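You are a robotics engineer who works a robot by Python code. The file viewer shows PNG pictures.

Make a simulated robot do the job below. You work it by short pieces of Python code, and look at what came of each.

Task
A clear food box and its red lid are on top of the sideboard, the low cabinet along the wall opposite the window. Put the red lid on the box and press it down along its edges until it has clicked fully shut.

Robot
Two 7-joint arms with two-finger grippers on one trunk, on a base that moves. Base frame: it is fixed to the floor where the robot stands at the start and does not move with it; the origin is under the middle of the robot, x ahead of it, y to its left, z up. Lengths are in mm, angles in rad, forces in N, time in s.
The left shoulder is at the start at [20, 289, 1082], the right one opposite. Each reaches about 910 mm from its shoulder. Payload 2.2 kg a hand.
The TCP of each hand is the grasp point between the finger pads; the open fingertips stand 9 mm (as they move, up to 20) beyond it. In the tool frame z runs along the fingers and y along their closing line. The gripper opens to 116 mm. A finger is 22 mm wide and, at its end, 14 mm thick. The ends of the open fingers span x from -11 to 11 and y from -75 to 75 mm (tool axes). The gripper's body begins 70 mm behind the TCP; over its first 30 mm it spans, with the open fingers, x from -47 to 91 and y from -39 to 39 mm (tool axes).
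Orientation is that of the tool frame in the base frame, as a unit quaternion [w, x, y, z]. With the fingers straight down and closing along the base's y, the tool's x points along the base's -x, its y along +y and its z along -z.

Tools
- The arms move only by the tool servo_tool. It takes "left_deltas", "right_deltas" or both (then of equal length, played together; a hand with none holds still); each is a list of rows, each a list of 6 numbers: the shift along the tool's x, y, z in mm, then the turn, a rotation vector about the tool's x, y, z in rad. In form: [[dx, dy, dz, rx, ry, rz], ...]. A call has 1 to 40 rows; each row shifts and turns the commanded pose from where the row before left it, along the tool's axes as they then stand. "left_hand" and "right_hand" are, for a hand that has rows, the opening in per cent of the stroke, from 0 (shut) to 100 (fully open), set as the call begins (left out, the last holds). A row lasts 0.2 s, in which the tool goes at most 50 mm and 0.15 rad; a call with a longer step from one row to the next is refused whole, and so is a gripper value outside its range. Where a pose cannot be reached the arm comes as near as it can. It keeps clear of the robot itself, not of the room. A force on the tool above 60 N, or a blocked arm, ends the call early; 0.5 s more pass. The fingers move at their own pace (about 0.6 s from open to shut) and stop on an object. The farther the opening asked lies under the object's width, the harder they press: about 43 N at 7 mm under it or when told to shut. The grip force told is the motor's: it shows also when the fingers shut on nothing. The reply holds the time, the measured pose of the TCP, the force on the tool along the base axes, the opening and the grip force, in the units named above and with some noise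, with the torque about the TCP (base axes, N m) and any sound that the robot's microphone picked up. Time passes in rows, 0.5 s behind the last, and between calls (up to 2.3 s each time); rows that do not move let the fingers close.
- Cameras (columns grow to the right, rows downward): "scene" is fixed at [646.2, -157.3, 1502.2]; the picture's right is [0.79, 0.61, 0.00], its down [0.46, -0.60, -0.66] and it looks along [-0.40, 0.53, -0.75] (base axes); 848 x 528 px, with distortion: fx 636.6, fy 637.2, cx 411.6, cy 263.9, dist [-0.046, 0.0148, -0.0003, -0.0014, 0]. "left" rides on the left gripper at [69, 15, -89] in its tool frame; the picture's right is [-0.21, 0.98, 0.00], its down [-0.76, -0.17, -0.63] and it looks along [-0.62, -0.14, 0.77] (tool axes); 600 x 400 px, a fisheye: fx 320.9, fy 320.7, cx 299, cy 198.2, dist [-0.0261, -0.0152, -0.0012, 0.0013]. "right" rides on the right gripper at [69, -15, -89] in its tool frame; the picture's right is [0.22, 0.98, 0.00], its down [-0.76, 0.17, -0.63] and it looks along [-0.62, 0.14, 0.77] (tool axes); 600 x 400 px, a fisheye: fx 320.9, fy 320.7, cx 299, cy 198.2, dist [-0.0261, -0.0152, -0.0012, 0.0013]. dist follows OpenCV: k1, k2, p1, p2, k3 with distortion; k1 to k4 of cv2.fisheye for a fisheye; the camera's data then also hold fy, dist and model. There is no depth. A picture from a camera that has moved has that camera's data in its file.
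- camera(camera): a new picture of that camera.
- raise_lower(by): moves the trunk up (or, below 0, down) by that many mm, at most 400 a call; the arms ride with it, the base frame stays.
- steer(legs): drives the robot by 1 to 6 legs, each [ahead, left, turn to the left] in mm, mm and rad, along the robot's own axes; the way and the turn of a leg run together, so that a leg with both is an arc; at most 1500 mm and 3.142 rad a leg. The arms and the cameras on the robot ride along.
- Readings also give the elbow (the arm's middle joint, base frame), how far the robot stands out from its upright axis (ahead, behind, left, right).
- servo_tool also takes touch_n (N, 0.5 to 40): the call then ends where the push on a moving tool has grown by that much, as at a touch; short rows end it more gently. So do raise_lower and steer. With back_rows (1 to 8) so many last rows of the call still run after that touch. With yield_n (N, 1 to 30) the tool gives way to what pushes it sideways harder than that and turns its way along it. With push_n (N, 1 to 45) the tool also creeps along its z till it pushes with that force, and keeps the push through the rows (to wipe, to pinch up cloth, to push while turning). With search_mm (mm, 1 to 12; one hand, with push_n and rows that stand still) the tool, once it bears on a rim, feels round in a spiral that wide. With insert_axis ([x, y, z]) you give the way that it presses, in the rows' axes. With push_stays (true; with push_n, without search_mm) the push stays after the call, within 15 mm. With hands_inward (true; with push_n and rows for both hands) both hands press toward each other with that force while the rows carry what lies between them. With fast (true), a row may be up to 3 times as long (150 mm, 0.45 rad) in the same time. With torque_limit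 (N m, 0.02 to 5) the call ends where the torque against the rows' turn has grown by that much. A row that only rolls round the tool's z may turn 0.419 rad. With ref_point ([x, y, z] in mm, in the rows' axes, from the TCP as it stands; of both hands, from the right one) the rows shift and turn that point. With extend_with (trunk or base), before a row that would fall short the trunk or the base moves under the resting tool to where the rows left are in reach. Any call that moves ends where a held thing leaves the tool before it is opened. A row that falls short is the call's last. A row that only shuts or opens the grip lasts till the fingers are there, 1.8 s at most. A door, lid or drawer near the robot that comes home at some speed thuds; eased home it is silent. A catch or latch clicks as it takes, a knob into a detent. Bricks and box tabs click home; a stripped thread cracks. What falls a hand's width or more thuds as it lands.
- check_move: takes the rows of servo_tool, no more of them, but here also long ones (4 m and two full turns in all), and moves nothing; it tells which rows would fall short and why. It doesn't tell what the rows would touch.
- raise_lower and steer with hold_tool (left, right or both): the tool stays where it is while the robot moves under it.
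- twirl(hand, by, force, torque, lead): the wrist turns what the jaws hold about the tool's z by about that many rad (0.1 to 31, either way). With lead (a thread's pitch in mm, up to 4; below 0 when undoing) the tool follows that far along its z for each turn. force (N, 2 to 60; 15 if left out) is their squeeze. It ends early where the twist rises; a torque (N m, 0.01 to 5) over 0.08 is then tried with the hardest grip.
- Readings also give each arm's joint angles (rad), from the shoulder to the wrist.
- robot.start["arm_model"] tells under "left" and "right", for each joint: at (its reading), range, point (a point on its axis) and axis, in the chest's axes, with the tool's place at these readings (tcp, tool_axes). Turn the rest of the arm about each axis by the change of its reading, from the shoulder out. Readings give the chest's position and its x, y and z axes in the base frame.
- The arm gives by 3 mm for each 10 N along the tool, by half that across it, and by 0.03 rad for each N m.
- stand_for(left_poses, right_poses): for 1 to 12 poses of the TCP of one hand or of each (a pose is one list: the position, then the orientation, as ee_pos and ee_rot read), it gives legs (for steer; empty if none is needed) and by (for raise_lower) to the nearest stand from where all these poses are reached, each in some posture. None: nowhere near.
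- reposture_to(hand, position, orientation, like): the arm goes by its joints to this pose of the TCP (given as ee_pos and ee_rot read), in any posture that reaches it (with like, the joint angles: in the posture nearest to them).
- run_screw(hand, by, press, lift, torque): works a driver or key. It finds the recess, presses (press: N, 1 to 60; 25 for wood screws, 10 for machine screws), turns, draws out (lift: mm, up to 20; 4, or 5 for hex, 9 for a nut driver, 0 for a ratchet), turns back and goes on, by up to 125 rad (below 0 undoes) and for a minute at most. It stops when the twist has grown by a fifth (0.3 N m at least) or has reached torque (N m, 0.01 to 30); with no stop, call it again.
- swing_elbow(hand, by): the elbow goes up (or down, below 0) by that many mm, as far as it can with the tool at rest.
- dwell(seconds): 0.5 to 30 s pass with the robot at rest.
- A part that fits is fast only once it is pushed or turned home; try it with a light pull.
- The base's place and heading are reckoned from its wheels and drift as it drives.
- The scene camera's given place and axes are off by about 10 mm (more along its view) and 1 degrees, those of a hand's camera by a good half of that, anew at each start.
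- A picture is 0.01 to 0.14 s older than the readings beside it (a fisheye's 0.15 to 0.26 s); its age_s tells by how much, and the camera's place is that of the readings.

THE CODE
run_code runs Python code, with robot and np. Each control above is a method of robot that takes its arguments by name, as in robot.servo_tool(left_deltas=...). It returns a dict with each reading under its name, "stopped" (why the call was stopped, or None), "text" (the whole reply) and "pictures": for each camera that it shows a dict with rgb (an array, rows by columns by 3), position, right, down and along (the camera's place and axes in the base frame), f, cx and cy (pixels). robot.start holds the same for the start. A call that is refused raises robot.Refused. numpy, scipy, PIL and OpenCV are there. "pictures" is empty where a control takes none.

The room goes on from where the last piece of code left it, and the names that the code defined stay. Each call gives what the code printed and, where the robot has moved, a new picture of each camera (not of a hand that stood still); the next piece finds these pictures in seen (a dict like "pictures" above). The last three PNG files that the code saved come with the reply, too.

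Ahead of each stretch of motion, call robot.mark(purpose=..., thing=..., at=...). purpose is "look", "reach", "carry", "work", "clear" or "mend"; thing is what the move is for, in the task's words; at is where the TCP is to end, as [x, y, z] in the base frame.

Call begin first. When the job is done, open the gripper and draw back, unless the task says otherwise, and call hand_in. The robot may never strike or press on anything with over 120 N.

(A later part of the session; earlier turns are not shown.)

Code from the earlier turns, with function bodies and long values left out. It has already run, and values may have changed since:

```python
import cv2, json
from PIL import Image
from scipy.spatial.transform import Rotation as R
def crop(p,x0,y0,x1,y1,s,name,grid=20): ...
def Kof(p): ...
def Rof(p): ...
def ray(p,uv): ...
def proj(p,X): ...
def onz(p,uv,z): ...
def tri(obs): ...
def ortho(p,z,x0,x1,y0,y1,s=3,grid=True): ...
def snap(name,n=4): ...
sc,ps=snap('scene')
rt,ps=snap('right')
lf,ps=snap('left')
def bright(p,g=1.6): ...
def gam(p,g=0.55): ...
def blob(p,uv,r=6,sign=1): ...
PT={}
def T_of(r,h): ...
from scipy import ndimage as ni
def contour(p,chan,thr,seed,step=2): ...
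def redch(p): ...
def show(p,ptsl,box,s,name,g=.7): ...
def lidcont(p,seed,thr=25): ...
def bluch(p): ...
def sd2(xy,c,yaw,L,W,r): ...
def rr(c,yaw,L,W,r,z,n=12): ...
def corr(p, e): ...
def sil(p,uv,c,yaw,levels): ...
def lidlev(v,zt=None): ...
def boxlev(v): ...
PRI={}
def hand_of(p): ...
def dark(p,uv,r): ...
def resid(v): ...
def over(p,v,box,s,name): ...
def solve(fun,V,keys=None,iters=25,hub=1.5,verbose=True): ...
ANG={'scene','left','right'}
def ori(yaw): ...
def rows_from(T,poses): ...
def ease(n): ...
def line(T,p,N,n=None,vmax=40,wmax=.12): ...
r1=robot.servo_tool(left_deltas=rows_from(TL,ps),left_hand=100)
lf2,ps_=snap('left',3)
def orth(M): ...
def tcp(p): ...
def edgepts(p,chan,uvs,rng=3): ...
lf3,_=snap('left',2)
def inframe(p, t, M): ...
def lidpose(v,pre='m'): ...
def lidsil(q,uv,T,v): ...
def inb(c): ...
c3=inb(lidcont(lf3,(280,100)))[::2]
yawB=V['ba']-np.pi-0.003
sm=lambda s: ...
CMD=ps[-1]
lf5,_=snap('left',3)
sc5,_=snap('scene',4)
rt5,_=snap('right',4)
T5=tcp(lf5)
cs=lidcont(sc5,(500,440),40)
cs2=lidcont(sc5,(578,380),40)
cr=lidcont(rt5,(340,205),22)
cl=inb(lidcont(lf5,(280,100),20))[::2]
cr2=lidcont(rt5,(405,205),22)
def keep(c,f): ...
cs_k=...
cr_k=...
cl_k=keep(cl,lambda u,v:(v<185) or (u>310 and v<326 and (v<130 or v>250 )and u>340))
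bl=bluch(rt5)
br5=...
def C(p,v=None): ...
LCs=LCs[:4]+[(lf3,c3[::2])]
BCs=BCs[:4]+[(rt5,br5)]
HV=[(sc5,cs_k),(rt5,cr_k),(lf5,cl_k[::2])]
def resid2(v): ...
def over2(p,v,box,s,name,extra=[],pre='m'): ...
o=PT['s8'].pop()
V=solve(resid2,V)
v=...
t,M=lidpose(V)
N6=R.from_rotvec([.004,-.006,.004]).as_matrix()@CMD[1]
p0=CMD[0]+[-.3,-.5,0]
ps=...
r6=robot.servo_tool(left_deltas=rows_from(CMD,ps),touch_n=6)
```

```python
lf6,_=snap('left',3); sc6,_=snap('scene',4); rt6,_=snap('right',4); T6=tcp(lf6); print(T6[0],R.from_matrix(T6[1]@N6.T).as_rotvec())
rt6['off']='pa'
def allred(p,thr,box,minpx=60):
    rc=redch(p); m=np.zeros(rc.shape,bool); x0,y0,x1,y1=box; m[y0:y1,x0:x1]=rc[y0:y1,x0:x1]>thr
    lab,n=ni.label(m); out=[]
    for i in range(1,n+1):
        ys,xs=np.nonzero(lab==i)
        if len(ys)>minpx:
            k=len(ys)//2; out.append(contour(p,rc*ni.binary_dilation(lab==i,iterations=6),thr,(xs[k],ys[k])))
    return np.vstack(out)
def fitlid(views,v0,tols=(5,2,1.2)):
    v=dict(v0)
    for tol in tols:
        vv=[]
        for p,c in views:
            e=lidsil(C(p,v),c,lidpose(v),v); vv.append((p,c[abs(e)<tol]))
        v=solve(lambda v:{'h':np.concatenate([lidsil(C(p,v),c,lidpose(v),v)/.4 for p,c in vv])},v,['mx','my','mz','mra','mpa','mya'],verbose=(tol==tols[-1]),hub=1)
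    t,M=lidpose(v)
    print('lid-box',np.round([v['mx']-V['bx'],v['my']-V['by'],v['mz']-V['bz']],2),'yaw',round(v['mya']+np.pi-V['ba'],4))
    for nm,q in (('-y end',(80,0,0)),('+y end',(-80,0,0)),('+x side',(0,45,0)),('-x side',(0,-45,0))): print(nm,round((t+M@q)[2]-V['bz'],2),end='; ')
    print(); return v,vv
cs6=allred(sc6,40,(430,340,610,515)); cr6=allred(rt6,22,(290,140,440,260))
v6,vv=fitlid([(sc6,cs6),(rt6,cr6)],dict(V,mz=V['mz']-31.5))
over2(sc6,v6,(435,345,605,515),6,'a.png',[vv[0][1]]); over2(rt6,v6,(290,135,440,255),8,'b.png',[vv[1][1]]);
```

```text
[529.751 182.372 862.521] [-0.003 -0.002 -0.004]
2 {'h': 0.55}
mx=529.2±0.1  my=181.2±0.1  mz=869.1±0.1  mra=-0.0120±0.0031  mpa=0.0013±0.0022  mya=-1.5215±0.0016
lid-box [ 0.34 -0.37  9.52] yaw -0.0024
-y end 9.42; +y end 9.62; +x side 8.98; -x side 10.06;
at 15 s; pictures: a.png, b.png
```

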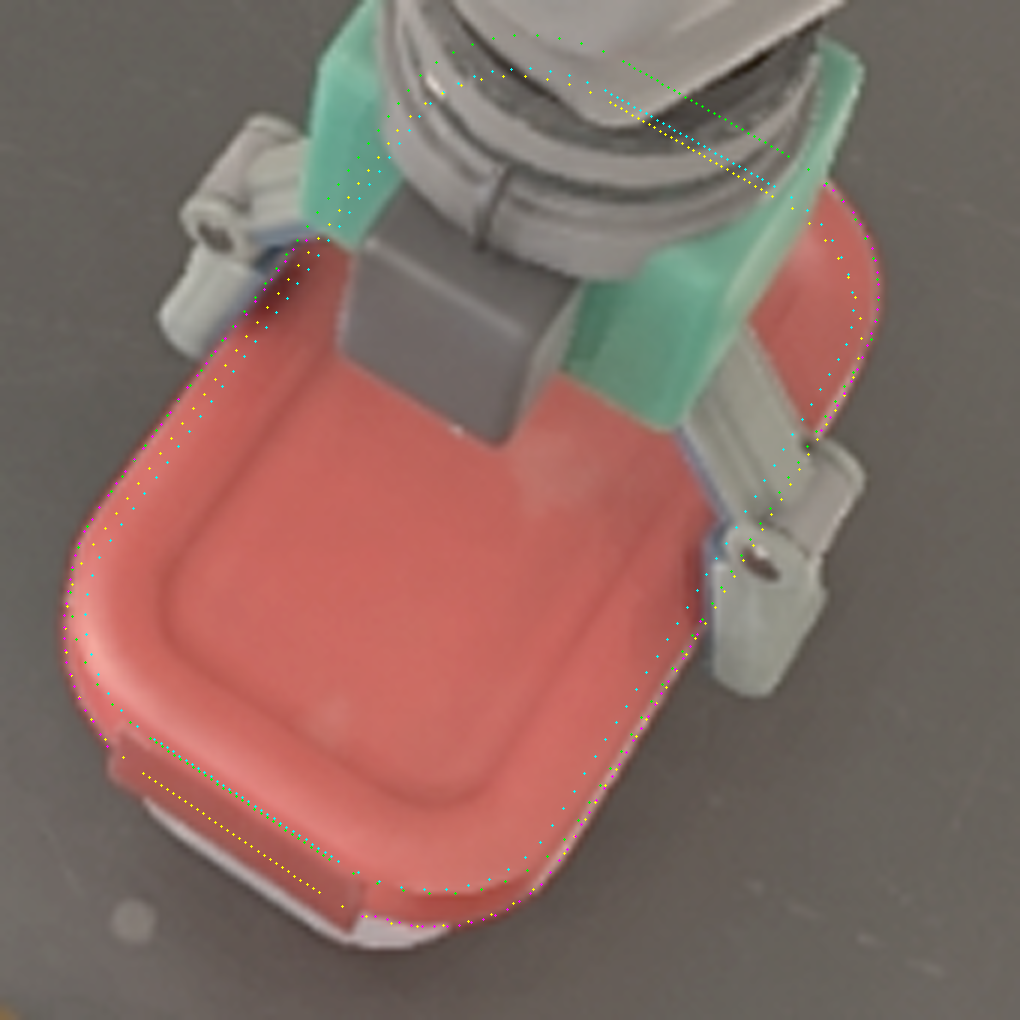

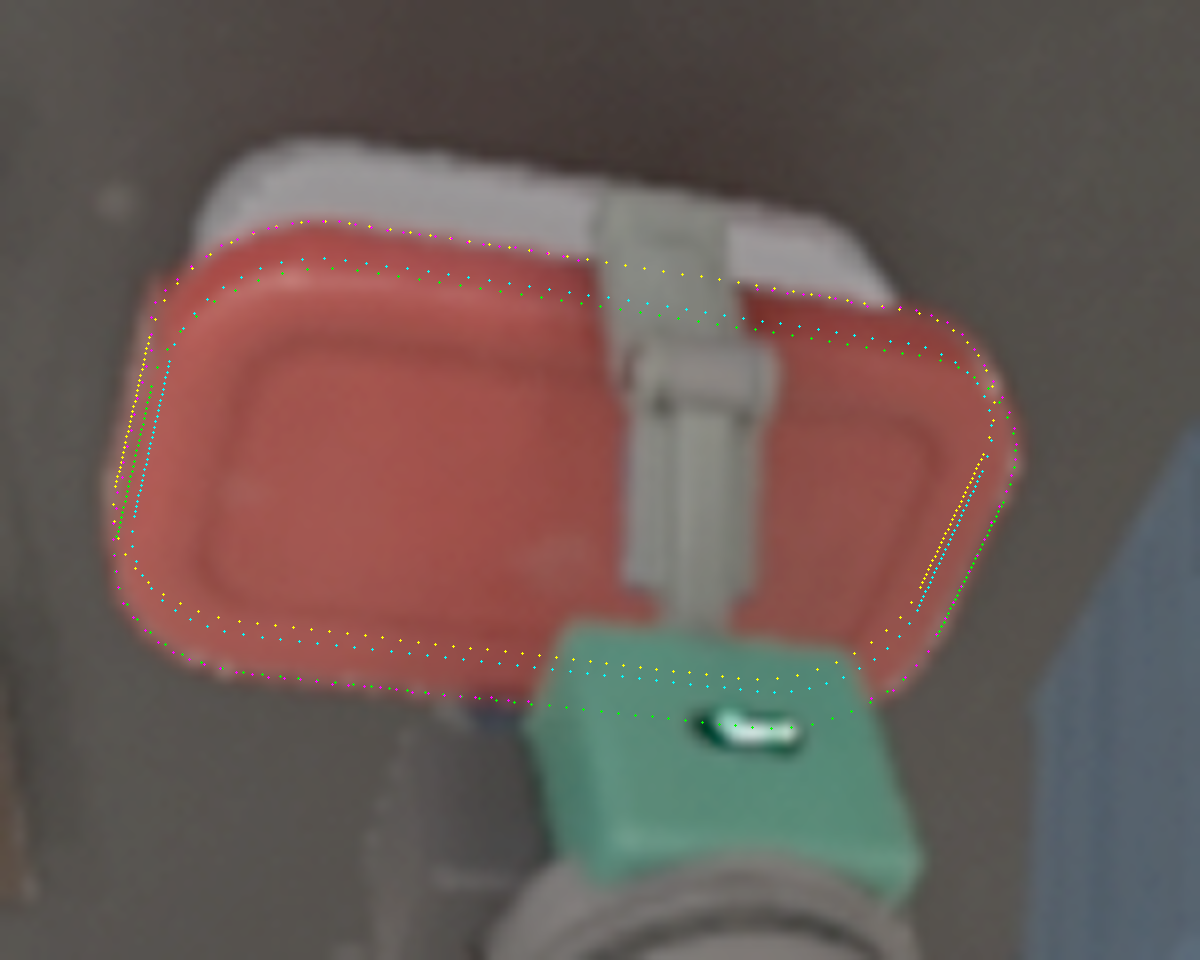

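```python
Tc=(np.array([528.4,182.5,861.8]),N6)
ax=np.array([np.cos(V['ba']),np.sin(V['ba']),0]); ctr=np.array([V['bx'],V['by'],0])
Np=ori(V['ba']-np.pi)
robot.mark(purpose='clear',thing='red lid',at=[528.4,182.5,897.])
ps=[Tc]+[(Tc[0]+[0,0,d],N6) for d in (6,20,35)]
r7=robot.servo_tool(left_deltas=rows_from(Tc,ps),left_hand=96); print(r7['text'].split('right_ee_pos')[0], r7['stopped'])
assert r7['left_finger_gap']>105 and r7['stopped'] is None
CMD=ps[-1]
pA=ctr-62*ax+[0,0,897]
robot.mark(purpose='reach',thing='edge of the red lid',at=[float(pA[0]),float(pA[1]),889.])
ps=[(p+[0,0,6*np.sin(np.pi*(i+1)/6)],N) for i,(p,N) in enumerate(line(CMD,pA,Np,n=6))]
r8=robot.servo_tool(left_deltas=rows_from(CMD,ps),left_hand=0); print(r8['text']); CMD=ps[-1]
```

```text
time: 16.8
left_ee_pos: [530.0, 182.4, 895.6]
left_ee_rot: [0.003, 0.689, 0.725, 0.002]
left_ft_force: [0.5, 0.5, -0.3]
left_moment: [0.0, 0.01, 0.04]
left_finger_gap: 109.9
left_gripper_force: 0.0
left_joint angles: [2.41, -0.065, 0.229, 1.672, -0.161, -0.738, -1.19]
left_elbow: [283.5, 260.4, 1332.2]
 None
time: 18.4
left_ee_pos: [533.3, 119.8, 898.3]
left_ee_rot: [0.0, 0.689, 0.725, 0.003]
left_ft_force: [-0.3, -0.3, 0.8]
left_moment: [0.02, -0.01, -0.01]
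left_finger_gap: 0.0
left_gripper_force: 31.1
left_joint angles: [2.388, -0.169, 0.291, 1.587, -0.122, -0.785, -1.108]
left_elbow: [286.6, 218.0, 1321.8]
right_ee_pos: [326.9, 33.0, 1140.2]
right_ee_rot: [-0.001, 0.0, 1.0, -0.001]
right_ft_force: [0.5, 1.0, -0.6]
right_moment: [0.02, -0.02, 0.03]
right_finger_gap: 114.4
right_gripper_force: 0.1
right_joint angles: [2.332, 0.122, 1.534, 1.672, 2.327, 1.559, -1.611]
right_elbow: [282.8, -304.1, 1331.9]
left joints allow a turn about the tool's z of: [2.443, -0.698]
trunk travel left (down, up): [-226.0, 264.0]
robot x, y, heading: [-2.6, -0.7, 0.003]
stands out: [589.0, 274.0, 355.0, 363.0]
chest position: [4.4, -0.2, 1081.4]
chest axes: [[1.0, 0.0, -0.0041], [0.0, 1.0, -0.0003], [0.0041, 0.0003, 1.0]]
at 18 s; pictures: scene, left
```

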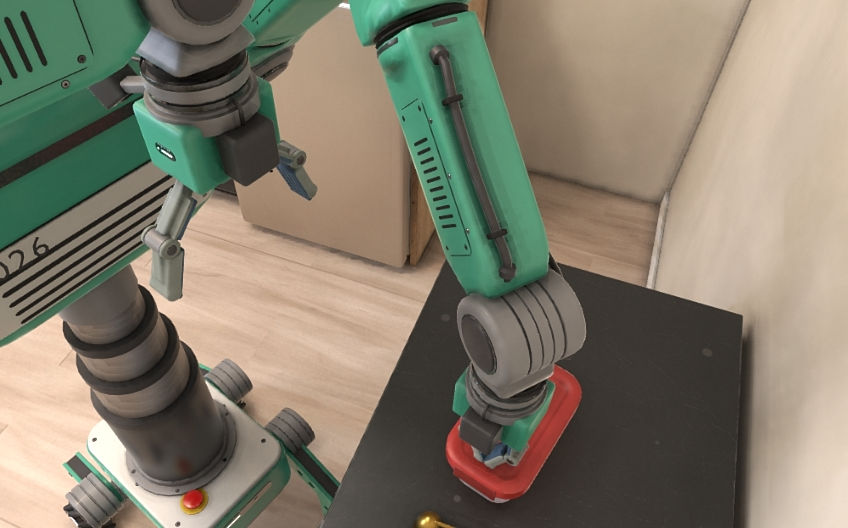

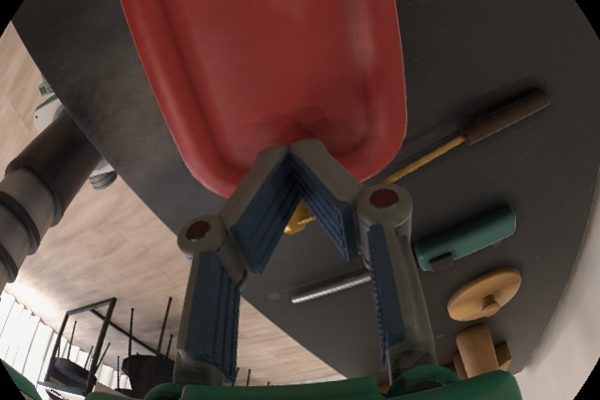

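```python
sc8,_=snap('scene',4); rt8,_=snap('right',4); rt8['off']='pa'; lf8,_=snap('left',2)
v8,vv=fitlid([(sc8,allred(sc8,40,(430,340,610,515))),(rt8,allred(rt8,22,(290,140,440,260)))],v6,(2.5,1.5,1.2))
print('tip',onz(C(lf8),[(289,147)],878))
assert abs(v8['mx']-V['bx'])<2 and abs(v8['my']-V['by'])<2
robot.mark(purpose='work',thing='edge of the red lid',at=[float(pA[0]),float(pA[1]),880.])
rows=[[0,0,4,0,0,0]]*2+[[0,0,2.5,0,0,0]]*11
r9=robot.servo_tool(left_deltas=rows,touch_n=35); print(r9['text'])
```

```text
1 {'h': 0.51}
mx=529.2±0.1  my=181.0±0.1  mz=869.7±0.1  mra=-0.0139±0.0030  mpa=-0.0012±0.0020  mya=-1.5182±0.0014
lid-box [ 0.39 -0.59 10.12] yaw 0.001
-y end 10.21; +y end 10.03; +x side 9.5; -x side 10.74; 
tip [[531.619 126.823 878.   ]]
time: 21.5
left_ee_pos: [535.2, 120.8, 883.8]
left_ee_rot: [0.006, 0.689, 0.725, 0.004]
left_ft_force: [0.0, 0.0, 7.1]
left_moment: [0.03, 0.01, -0.02]
left_finger_gap: 0.0
left_gripper_force: 36.9
left_joint angles: [2.358, -0.168, 0.286, 1.583, -0.131, -0.75, -1.105]
left_elbow: [292.9, 219.1, 1314.7]
right_ee_pos: [326.5, 32.9, 1140.4]
right_ee_rot: [-0.001, 0.0, 1.0, -0.001]
right_ft_force: [-0.4, 0.3, -0.2]
right_moment: [0.02, -0.01, 0.01]
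right_finger_gap: 114.4
right_gripper_force: 0.0
right_joint angles: [2.332, 0.122, 1.532, 1.67, 2.327, 1.559, -1.613]
right_elbow: [282.8, -304.1, 1331.9]
left joints allow a turn about the tool's z of: [2.443, -0.698]
trunk travel left (down, up): [-226.0, 264.0]
robot x, y, heading: [-2.6, -0.7, 0.003]
stands out: [590.0, 274.0, 355.0, 363.0]
chest position: [3.3, 1.3, 1080.6]
chest axes: [[1.0, -0.0001, -0.003], [0.0001, 1.0, -0.0002], [0.003, 0.0002, 1.0]]
stopped in row 13 (left hand): the force on the tool changed by as much as was asked; the commanded pose now lies on the row's line, as far along as the tool got
at 21 s; pictures: scene, left
```

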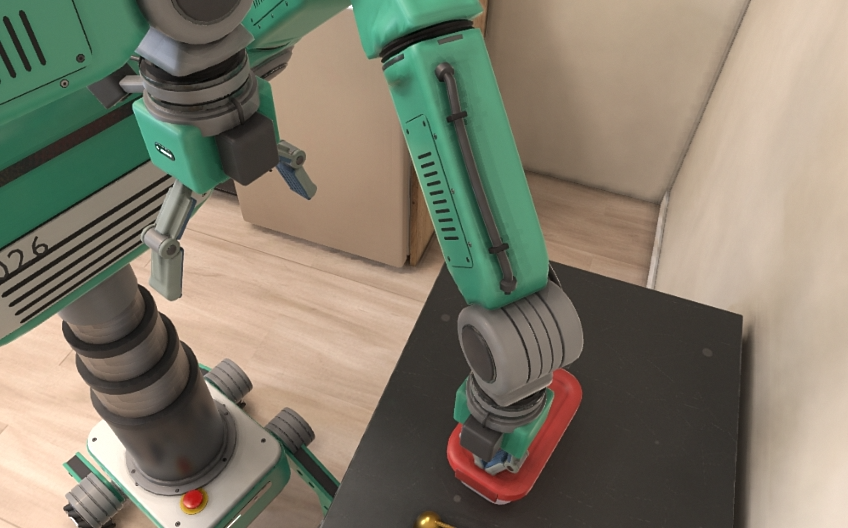

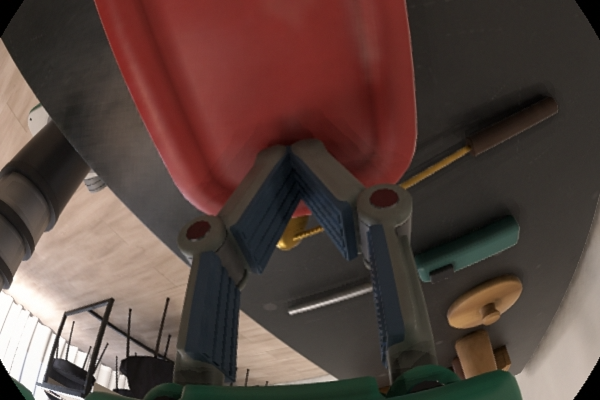

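```python
print(r9.keys())
def measure(v0,name=True,tols=(4,2,1.2)):
    s,_=snap('scene',4); r,_=snap('right',4); r['off']='pa'
    # re-register the right camera on the table marks
    obs=[(k,blob(r,proj(C(r),[V[k+'x'],V[k+'y'],V['tz']])[0],4)) for k in ('s1','s2','s5')]
    print('right cam marks off by',np.round([proj(C(r),[V[k+'x'],V[k+'y'],V['tz']])[0]-uv for k,uv in obs],2).tolist())
    v,vv=fitlid([(s,allred(s,40,(430,340,610,515))),(r,allred(r,22,(290,140,440,260)))],v0,tols)
    if name:
        over2(s,v,(435,345,605,515),6,'a.png',[vv[0][1]]); over2(r,v,(290,135,440,255),8,'b.png',[vv[1][1]])
    return v,s,r
v9,sc9,rt9=measure(v8)
lf9,_=snap('left',3); print(tcp(lf9)[0]); crop(gam(lf9,.7),60,0,460,300,3,'c.png')
```

```text
dict_keys(['stopped', 'text', 'time', 'left_ee_pos', 'left_ee_rot', 'left_ft_force', 'left_moment', 'left_finger_gap', 'left_gripper_force', 'left_joint angles', 'left_elbow', 'right_ee_pos', 'right_ee_rot', 'right_ft_force', 'right_moment', 'right_finger_gap', 'right_gripper_force', 'right_joint angles', 'right_elbow', "left joints allow a turn about the tool's z of", 'trunk travel left (down, up)', 'robot x, y, heading', 'stands out', 'chest position', 'chest axes', 'stopped in row 13 (left hand)', 'pictures'])
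right cam marks off by [[-0.28, 0.43], [-0.0, 0.17], [0.78, -0.28]]
2 {'h': 0.53}
mx=530.7±0.1  my=180.5±0.1  mz=869.8±0.1  mra=-0.0082±0.0030  mpa=0.0072±0.0021  mya=-1.5062±0.0014
lid-box [ 1.89 -1.11 10.2 ] yaw 0.013
-y end 9.62; +y end 10.78; +x side 9.83; -x side 10.57; 
[535.843 120.559 883.45 ]
at 21 s; pictures: a.png, b.png, c.png
```

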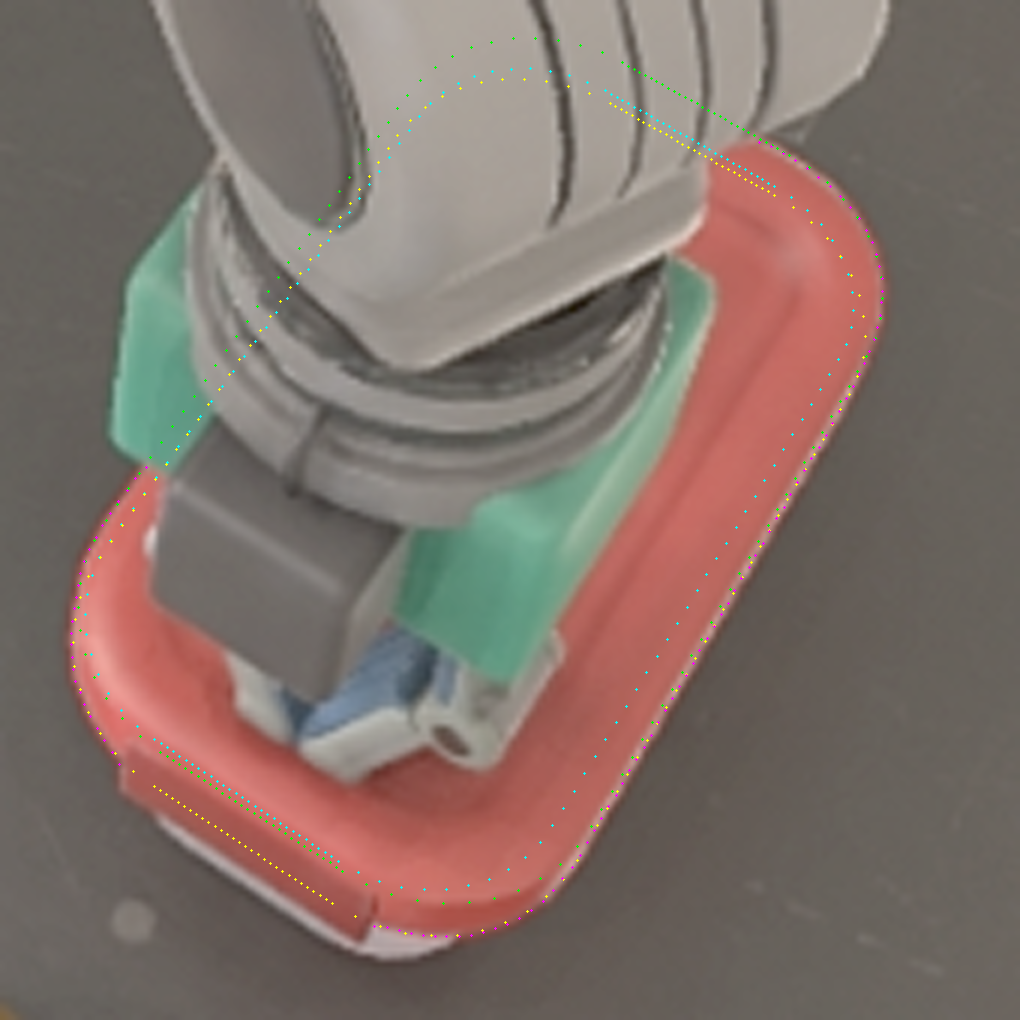

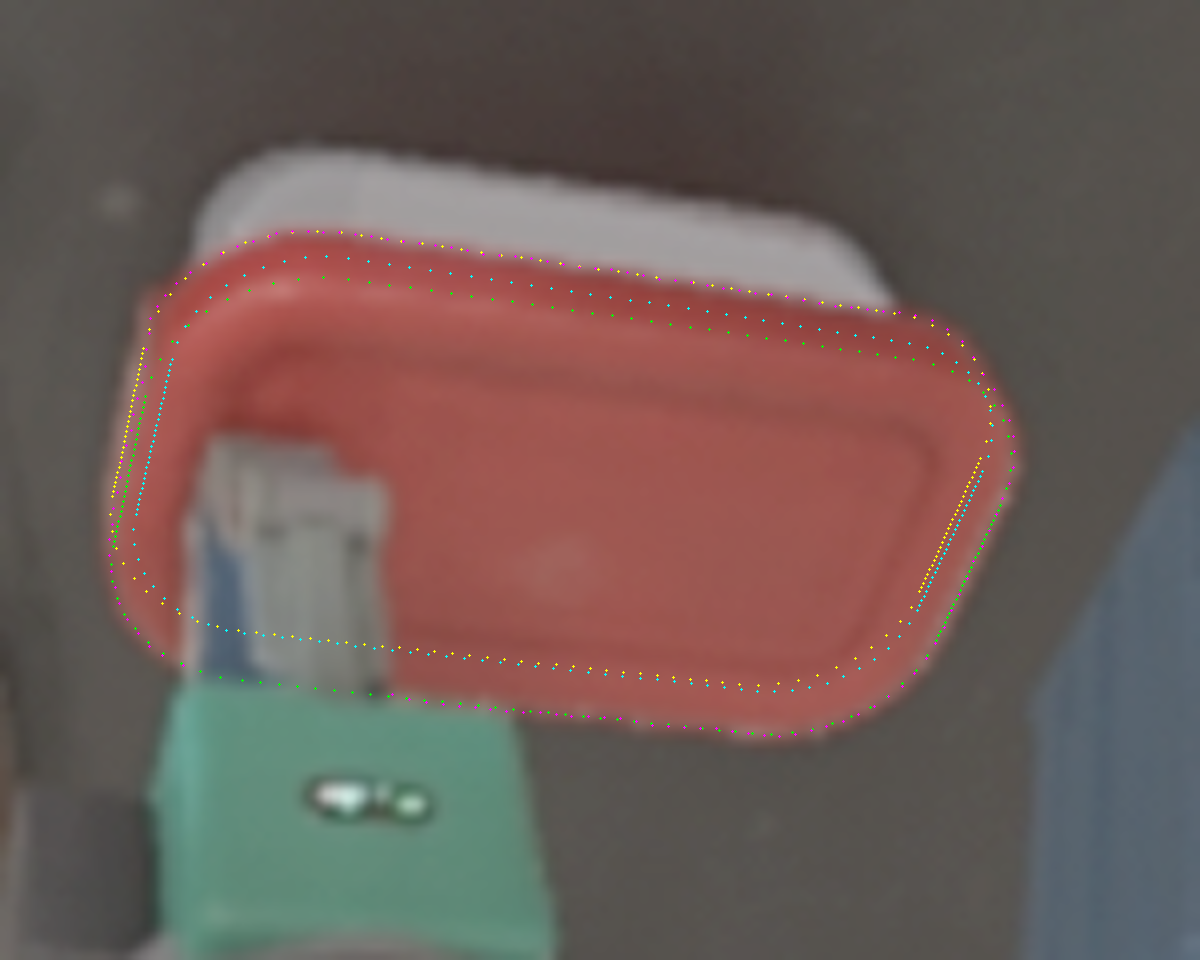

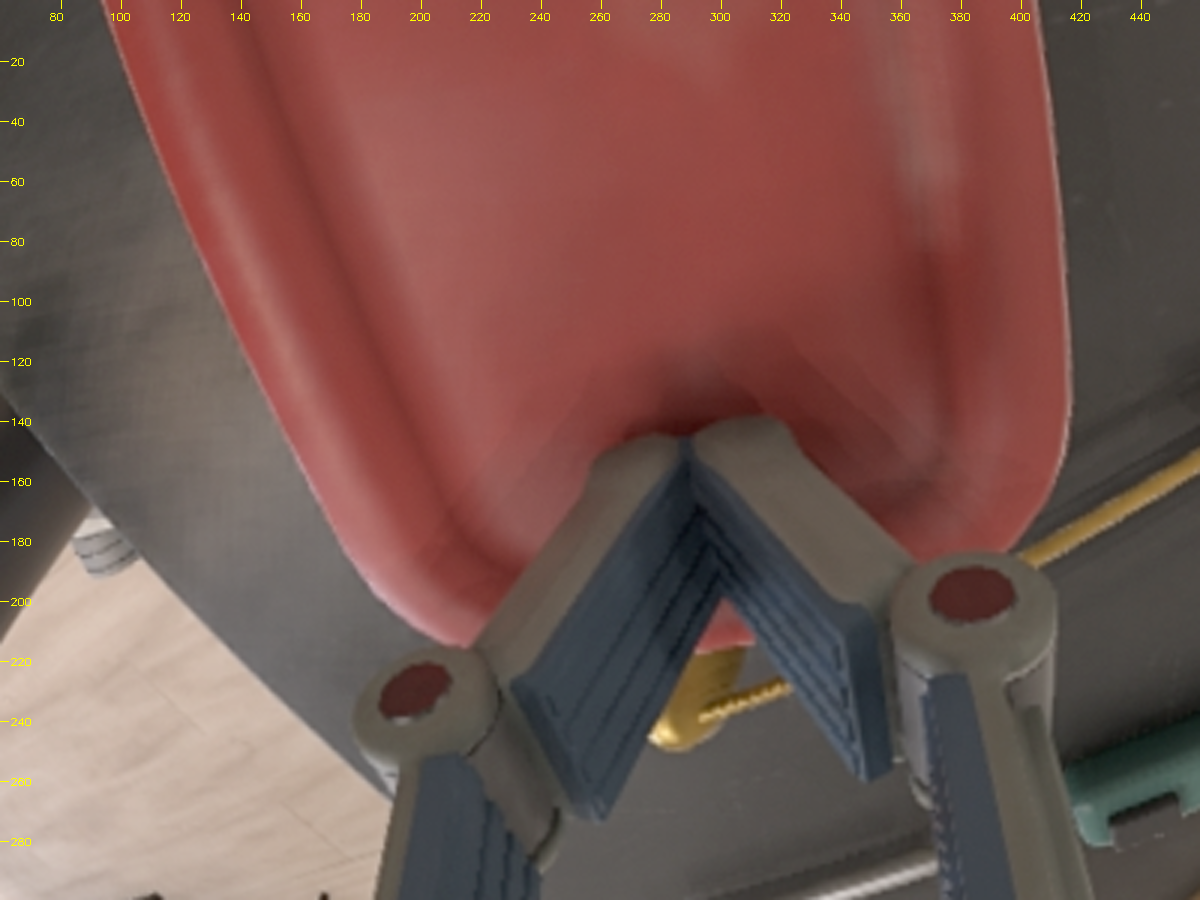

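```python
def cr_(p,box,s,g=.8):
    x0,y0,x1,y1=box; return cv2.resize(gam(p,g)['rgb'][y0:y1,x0:x1],None,fx=s,fy=s,interpolation=cv2.INTER_CUBIC)
b=(440,435,540,510)
Image.fromarray(np.vstack([np.hstack([cr_(sc,b,8,1),cr_(sc5,b,8,1)]),np.hstack([cr_(sc8,b,8,1),cr_(sc9,b,8,1)])])).save('a.png')
Image.fromarray(np.hstack([cr_(lf2,(0,180,190,340),5),cr_(lf3,(0,235,190,395),5)])).save('b.png')
b=(295,140,340,225)
Image.fromarray(np.hstack([cr_(p,b,10,.6) for p in (rt,rt5,rt6,rt9)])).save('c.png')
```

```text
at 21 s; pictures: a.png, b.png, c.png
```

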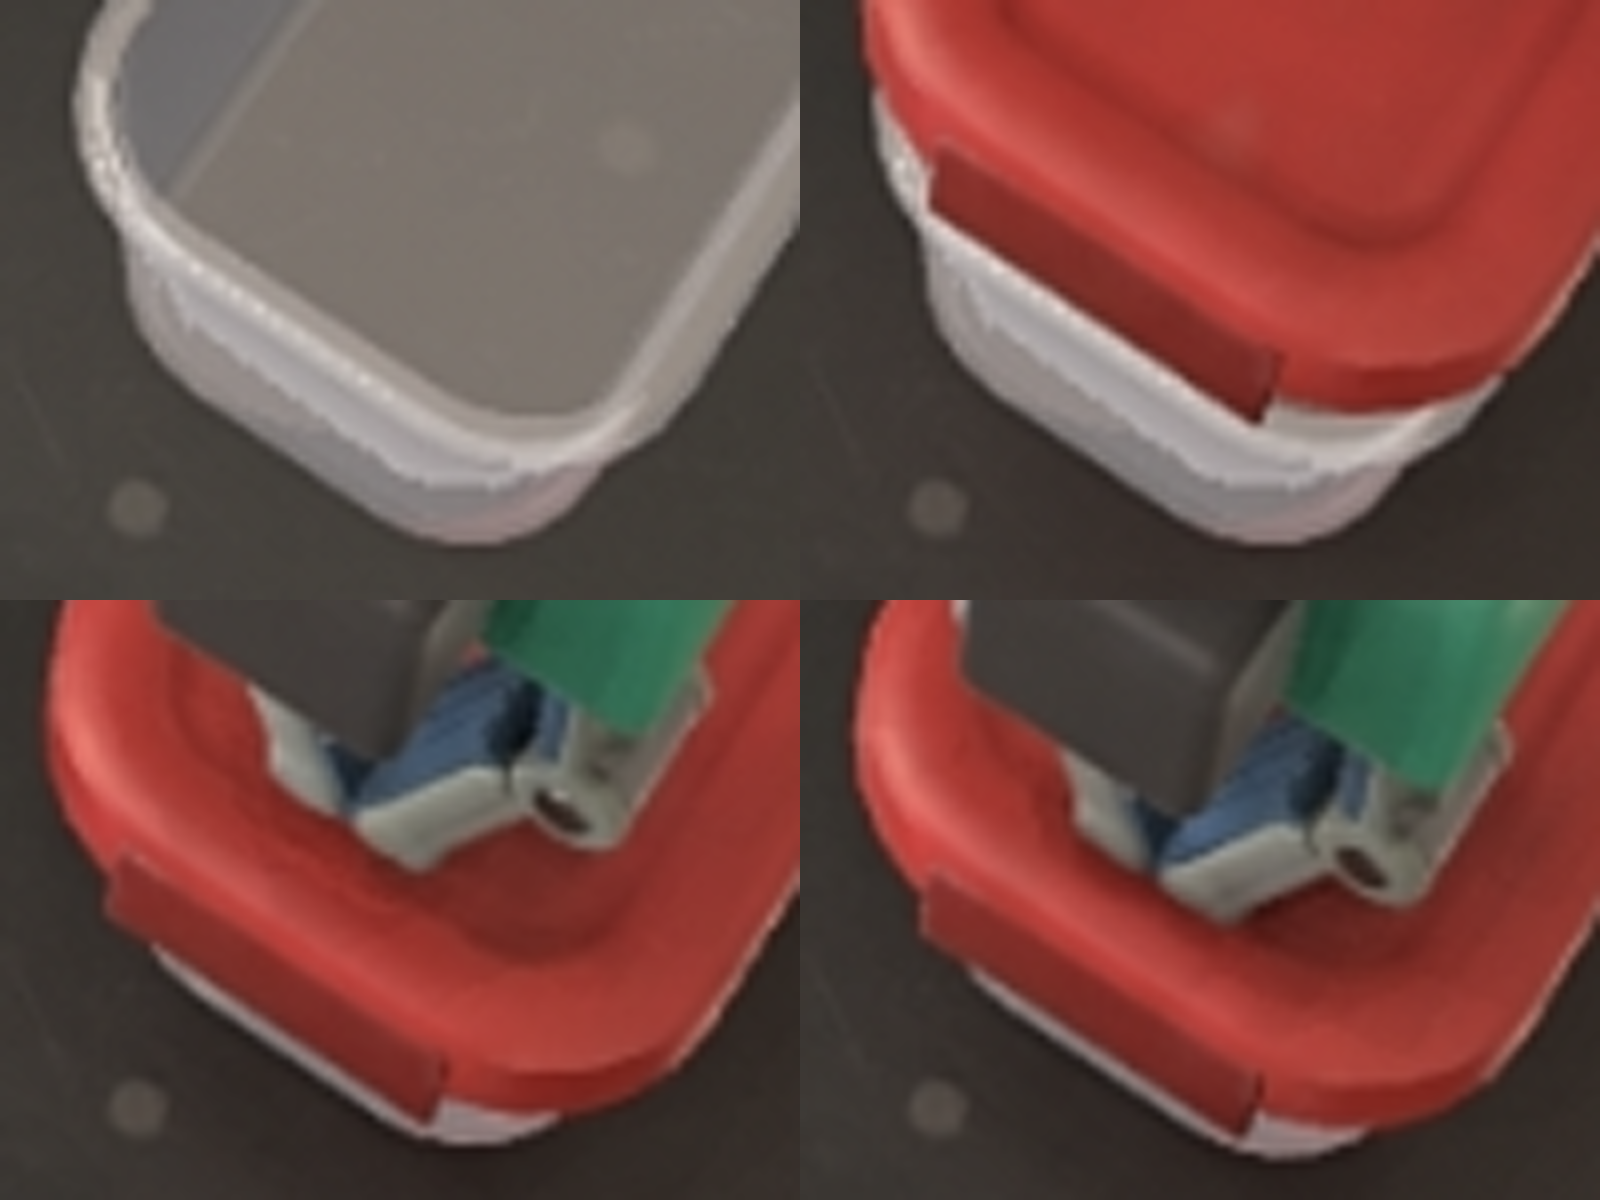

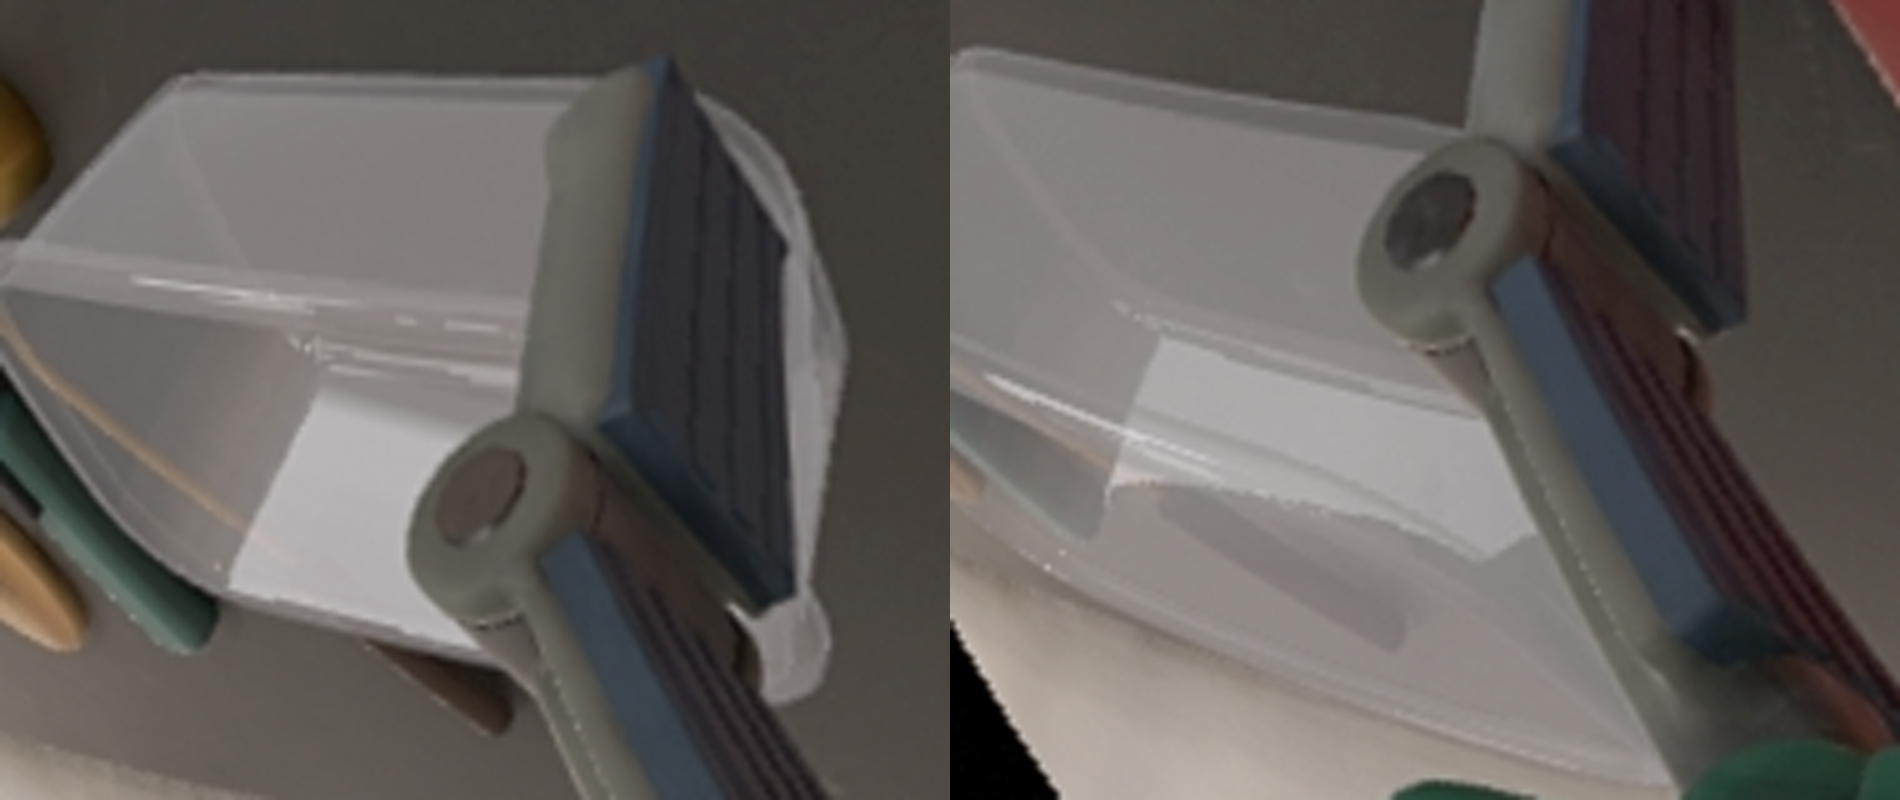

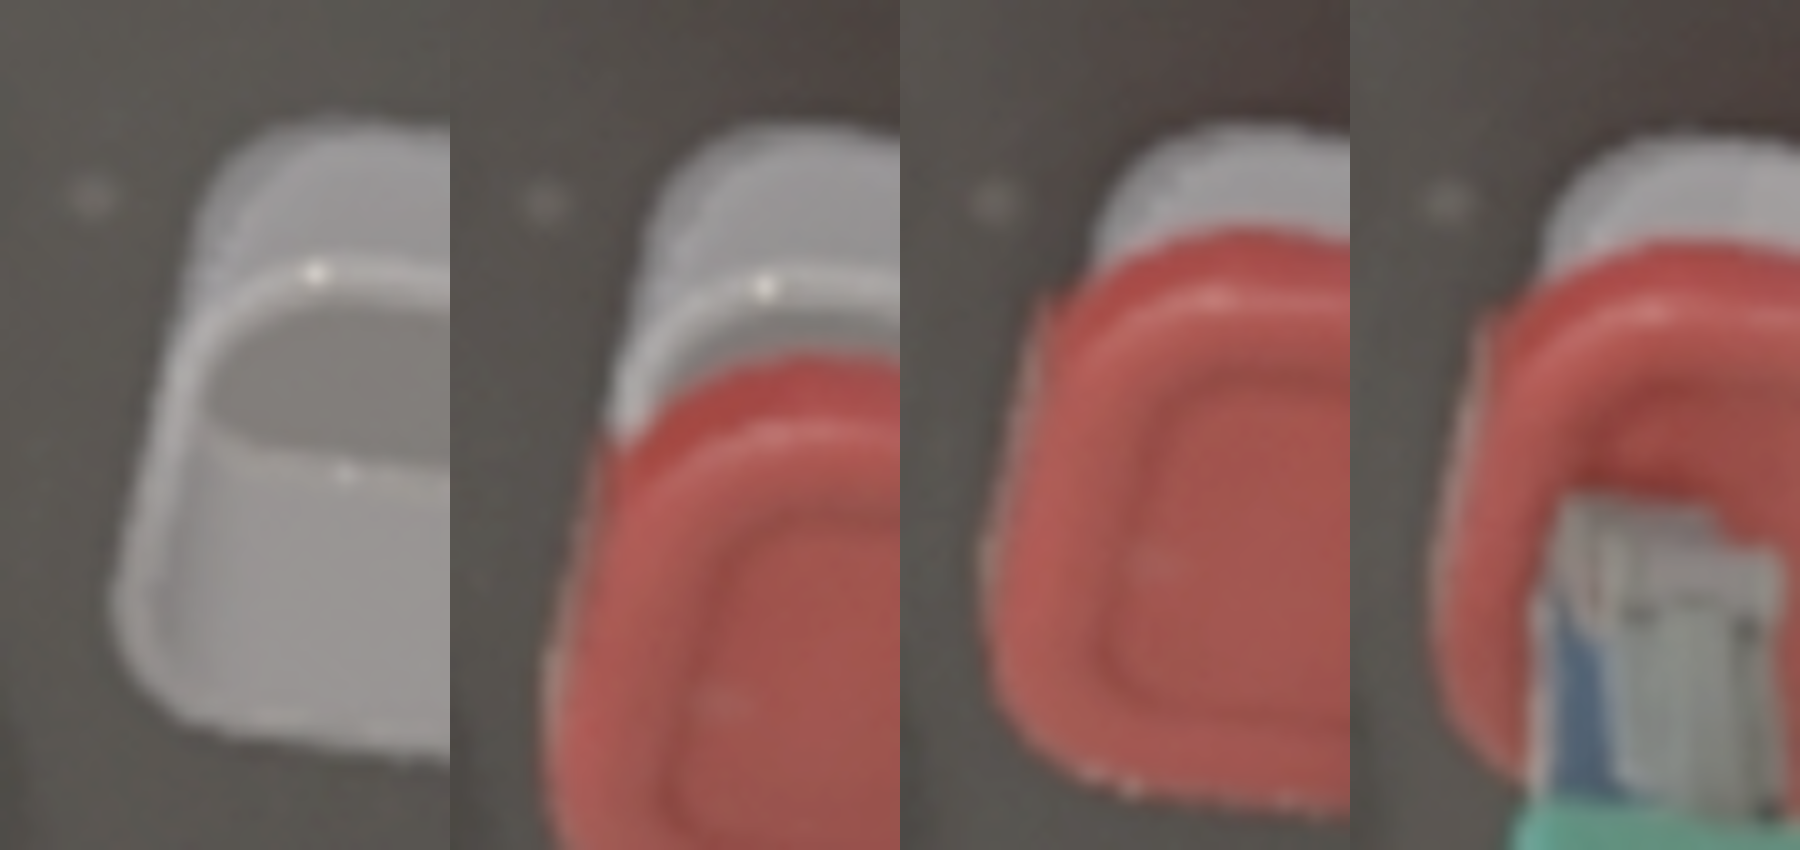

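```python
robot.mark(purpose='work',thing='edge of the red lid',at=[535,120.5,878.])
r10=robot.servo_tool(left_deltas=[[0]*6]*8,push_n=45); print(r10['text'])
v10,sc10,rt10=measure(v9)
```

```text
time: 23.2
left_ee_pos: [536.7, 118.6, 881.5]
left_ee_rot: [0.006, 0.688, 0.726, 0.006]
left_ft_force: [-2.1, 3.2, 44.5]
left_mean force: [0.03, 2.33, 35.34]
left_moment: [0.14, 0.03, 0.01]
left_finger_gap: 0.0
left_gripper_force: 36.4
left_joint angles: [2.34, -0.171, 0.283, 1.569, -0.134, -0.75, -1.103]
left_elbow: [299.0, 214.4, 1310.3]
right_ee_pos: [323.0, 32.6, 1141.2]
right_ee_rot: [0.0, 0.0, 1.0, -0.001]
right_ft_force: [-0.5, -0.1, -0.4]
right_mean force: [-0.08, 0.1, -0.19]
right_moment: [-0.01, -0.02, -0.04]
right_finger_gap: 114.4
right_gripper_force: 0.0
right_joint angles: [2.327, 0.12, 1.531, 1.667, 2.325, 1.559, -1.616]
right_elbow: [285.1, -299.5, 1332.1]
left joints allow a turn about the tool's z of: [2.443, -0.698]
trunk travel left (down, up): [-226.0, 264.0]
robot x, y, heading: [-2.7, -0.7, 0.003]
stands out: [590.0, 274.0, 354.0, 364.0]
chest position: [-1.3, -0.5, 1082.4]
chest axes: [[1.0, 0.0, 0.0011], [0.0, 1.0, 0.0004], [-0.0011, -0.0004, 1.0]]
right cam marks off by [[0.4, -0.38], [0.61, -0.21], [0.55, -0.45]]
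3 {'h': 0.73}
mx=531.0±0.1  my=179.3±0.1  mz=870.5±0.1  mra=-0.0197±0.0030  mpa=0.0088±0.0022  mya=-1.5072±0.0014
lid-box [ 2.15 -2.31 10.96] yaw 0.012
-y end 10.25; +y end 11.66; +x side 10.07; -x side 11.84;
at 23 s; pictures: scene, a.png, b.png
```

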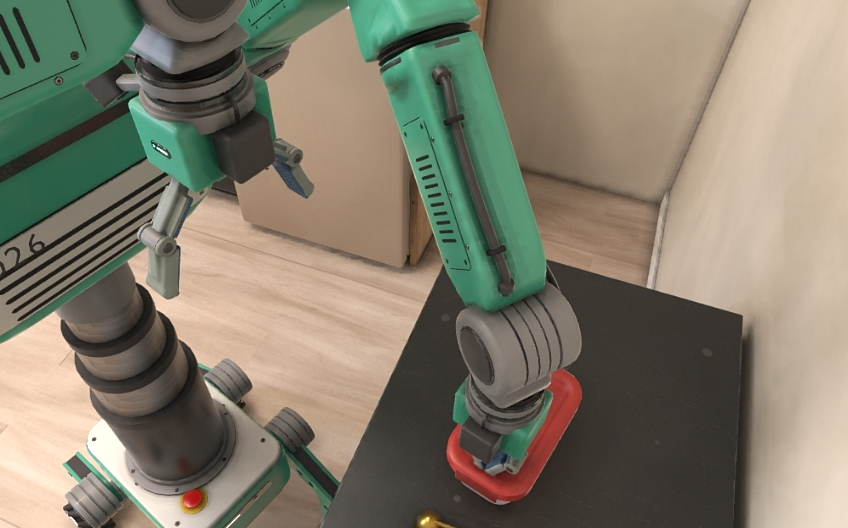

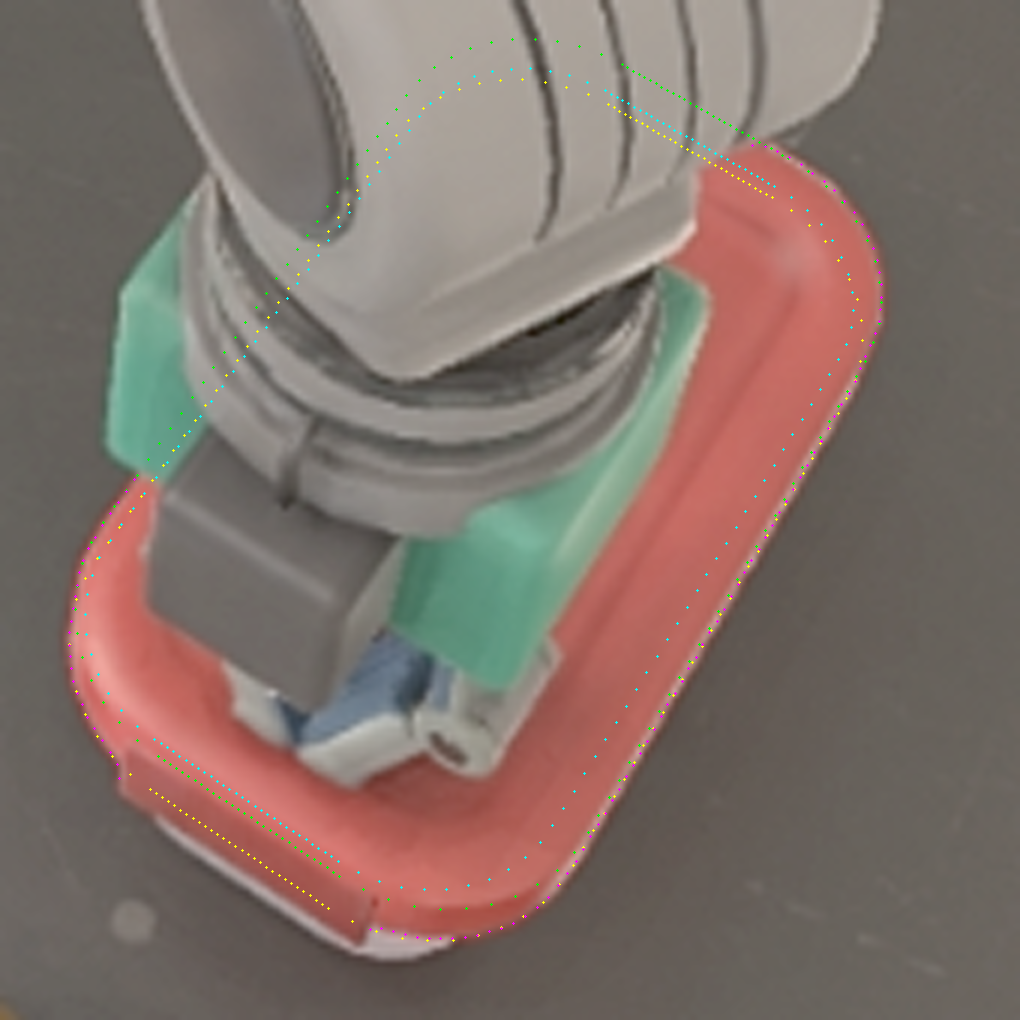

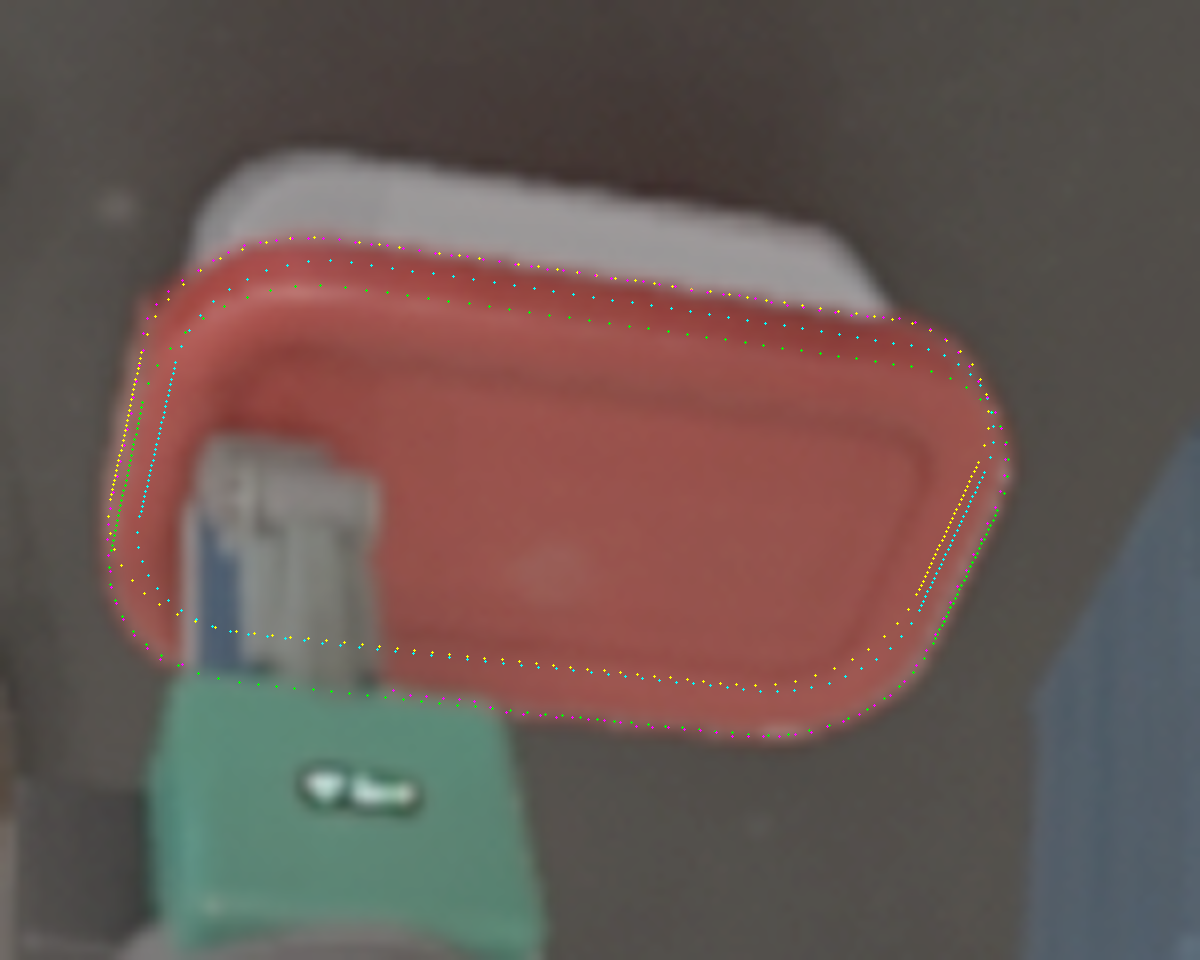

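```python
for r in (r6,r7,r8,r9,r10): print([k for k in r if k not in r1])
def plane(p,v,o,e1,e2,a0,a1,b0,b1,s=10,g=.8,pre='m'):
    t,M=lidpose(v,pre); A,B=np.meshgrid(np.arange(a0,a1,1/s),np.arange(b1,b0,-1/s))
    X=(np.array(o)+A[...,None]*np.array(e1)+B[...,None]*np.array(e2)).reshape(-1,3)@M.T+t
    uv=proj(C(p),X).astype(np.float32).reshape(*A.shape,2)
    im=cv2.remap(gam(p,g)['rgb'],uv[...,0],uv[...,1],cv2.INTER_CUBIC)
    for a in range(int(np.ceil(a0/10))*10,int(a1),10):
        x=int((a-a0)*s); cv2.line(im,(x,0),(x,6),(255,255,0),1); cv2.putText(im,str(a),(x-10,18),0,.35,(255,255,0),1)
        for b in range(int(np.ceil(b0/10))*10,int(b1),10): cv2.circle(im,(x,int((b1-b)*s)),1,(0,255,255),-1)
    for b in range(int(np.ceil(b0/10))*10,int(b1),10): cv2.putText(im,str(b),(2,int((b1-b)*s)+4),0,.35,(255,255,0),1)
    return im
L=[(sc5,rt5,V),(sc6,rt6,v6),(sc8,rt8,v8),(sc9,rt9,v9),(sc10,rt10,v10)]
Image.fromarray(np.vstack([plane(s,v,(86.5,0,0),(0,1,0),(0,0,1),-55,55,-45,10,5) for s,r,v in L])).save('a.png')
Image.fromarray(np.hstack([plane(r,v,(0,-25,0),(-1,0,0),(0,0,1),-100,-60,-60,20,8,.55) for s,r,v in L])).save('b.png')
```

```text
['stopped in row 13 (left hand)']
['heard']
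[]
['stopped in row 13 (left hand)']
['left_mean force', 'right_mean force']
at 23 s; pictures: a.png, b.png
```

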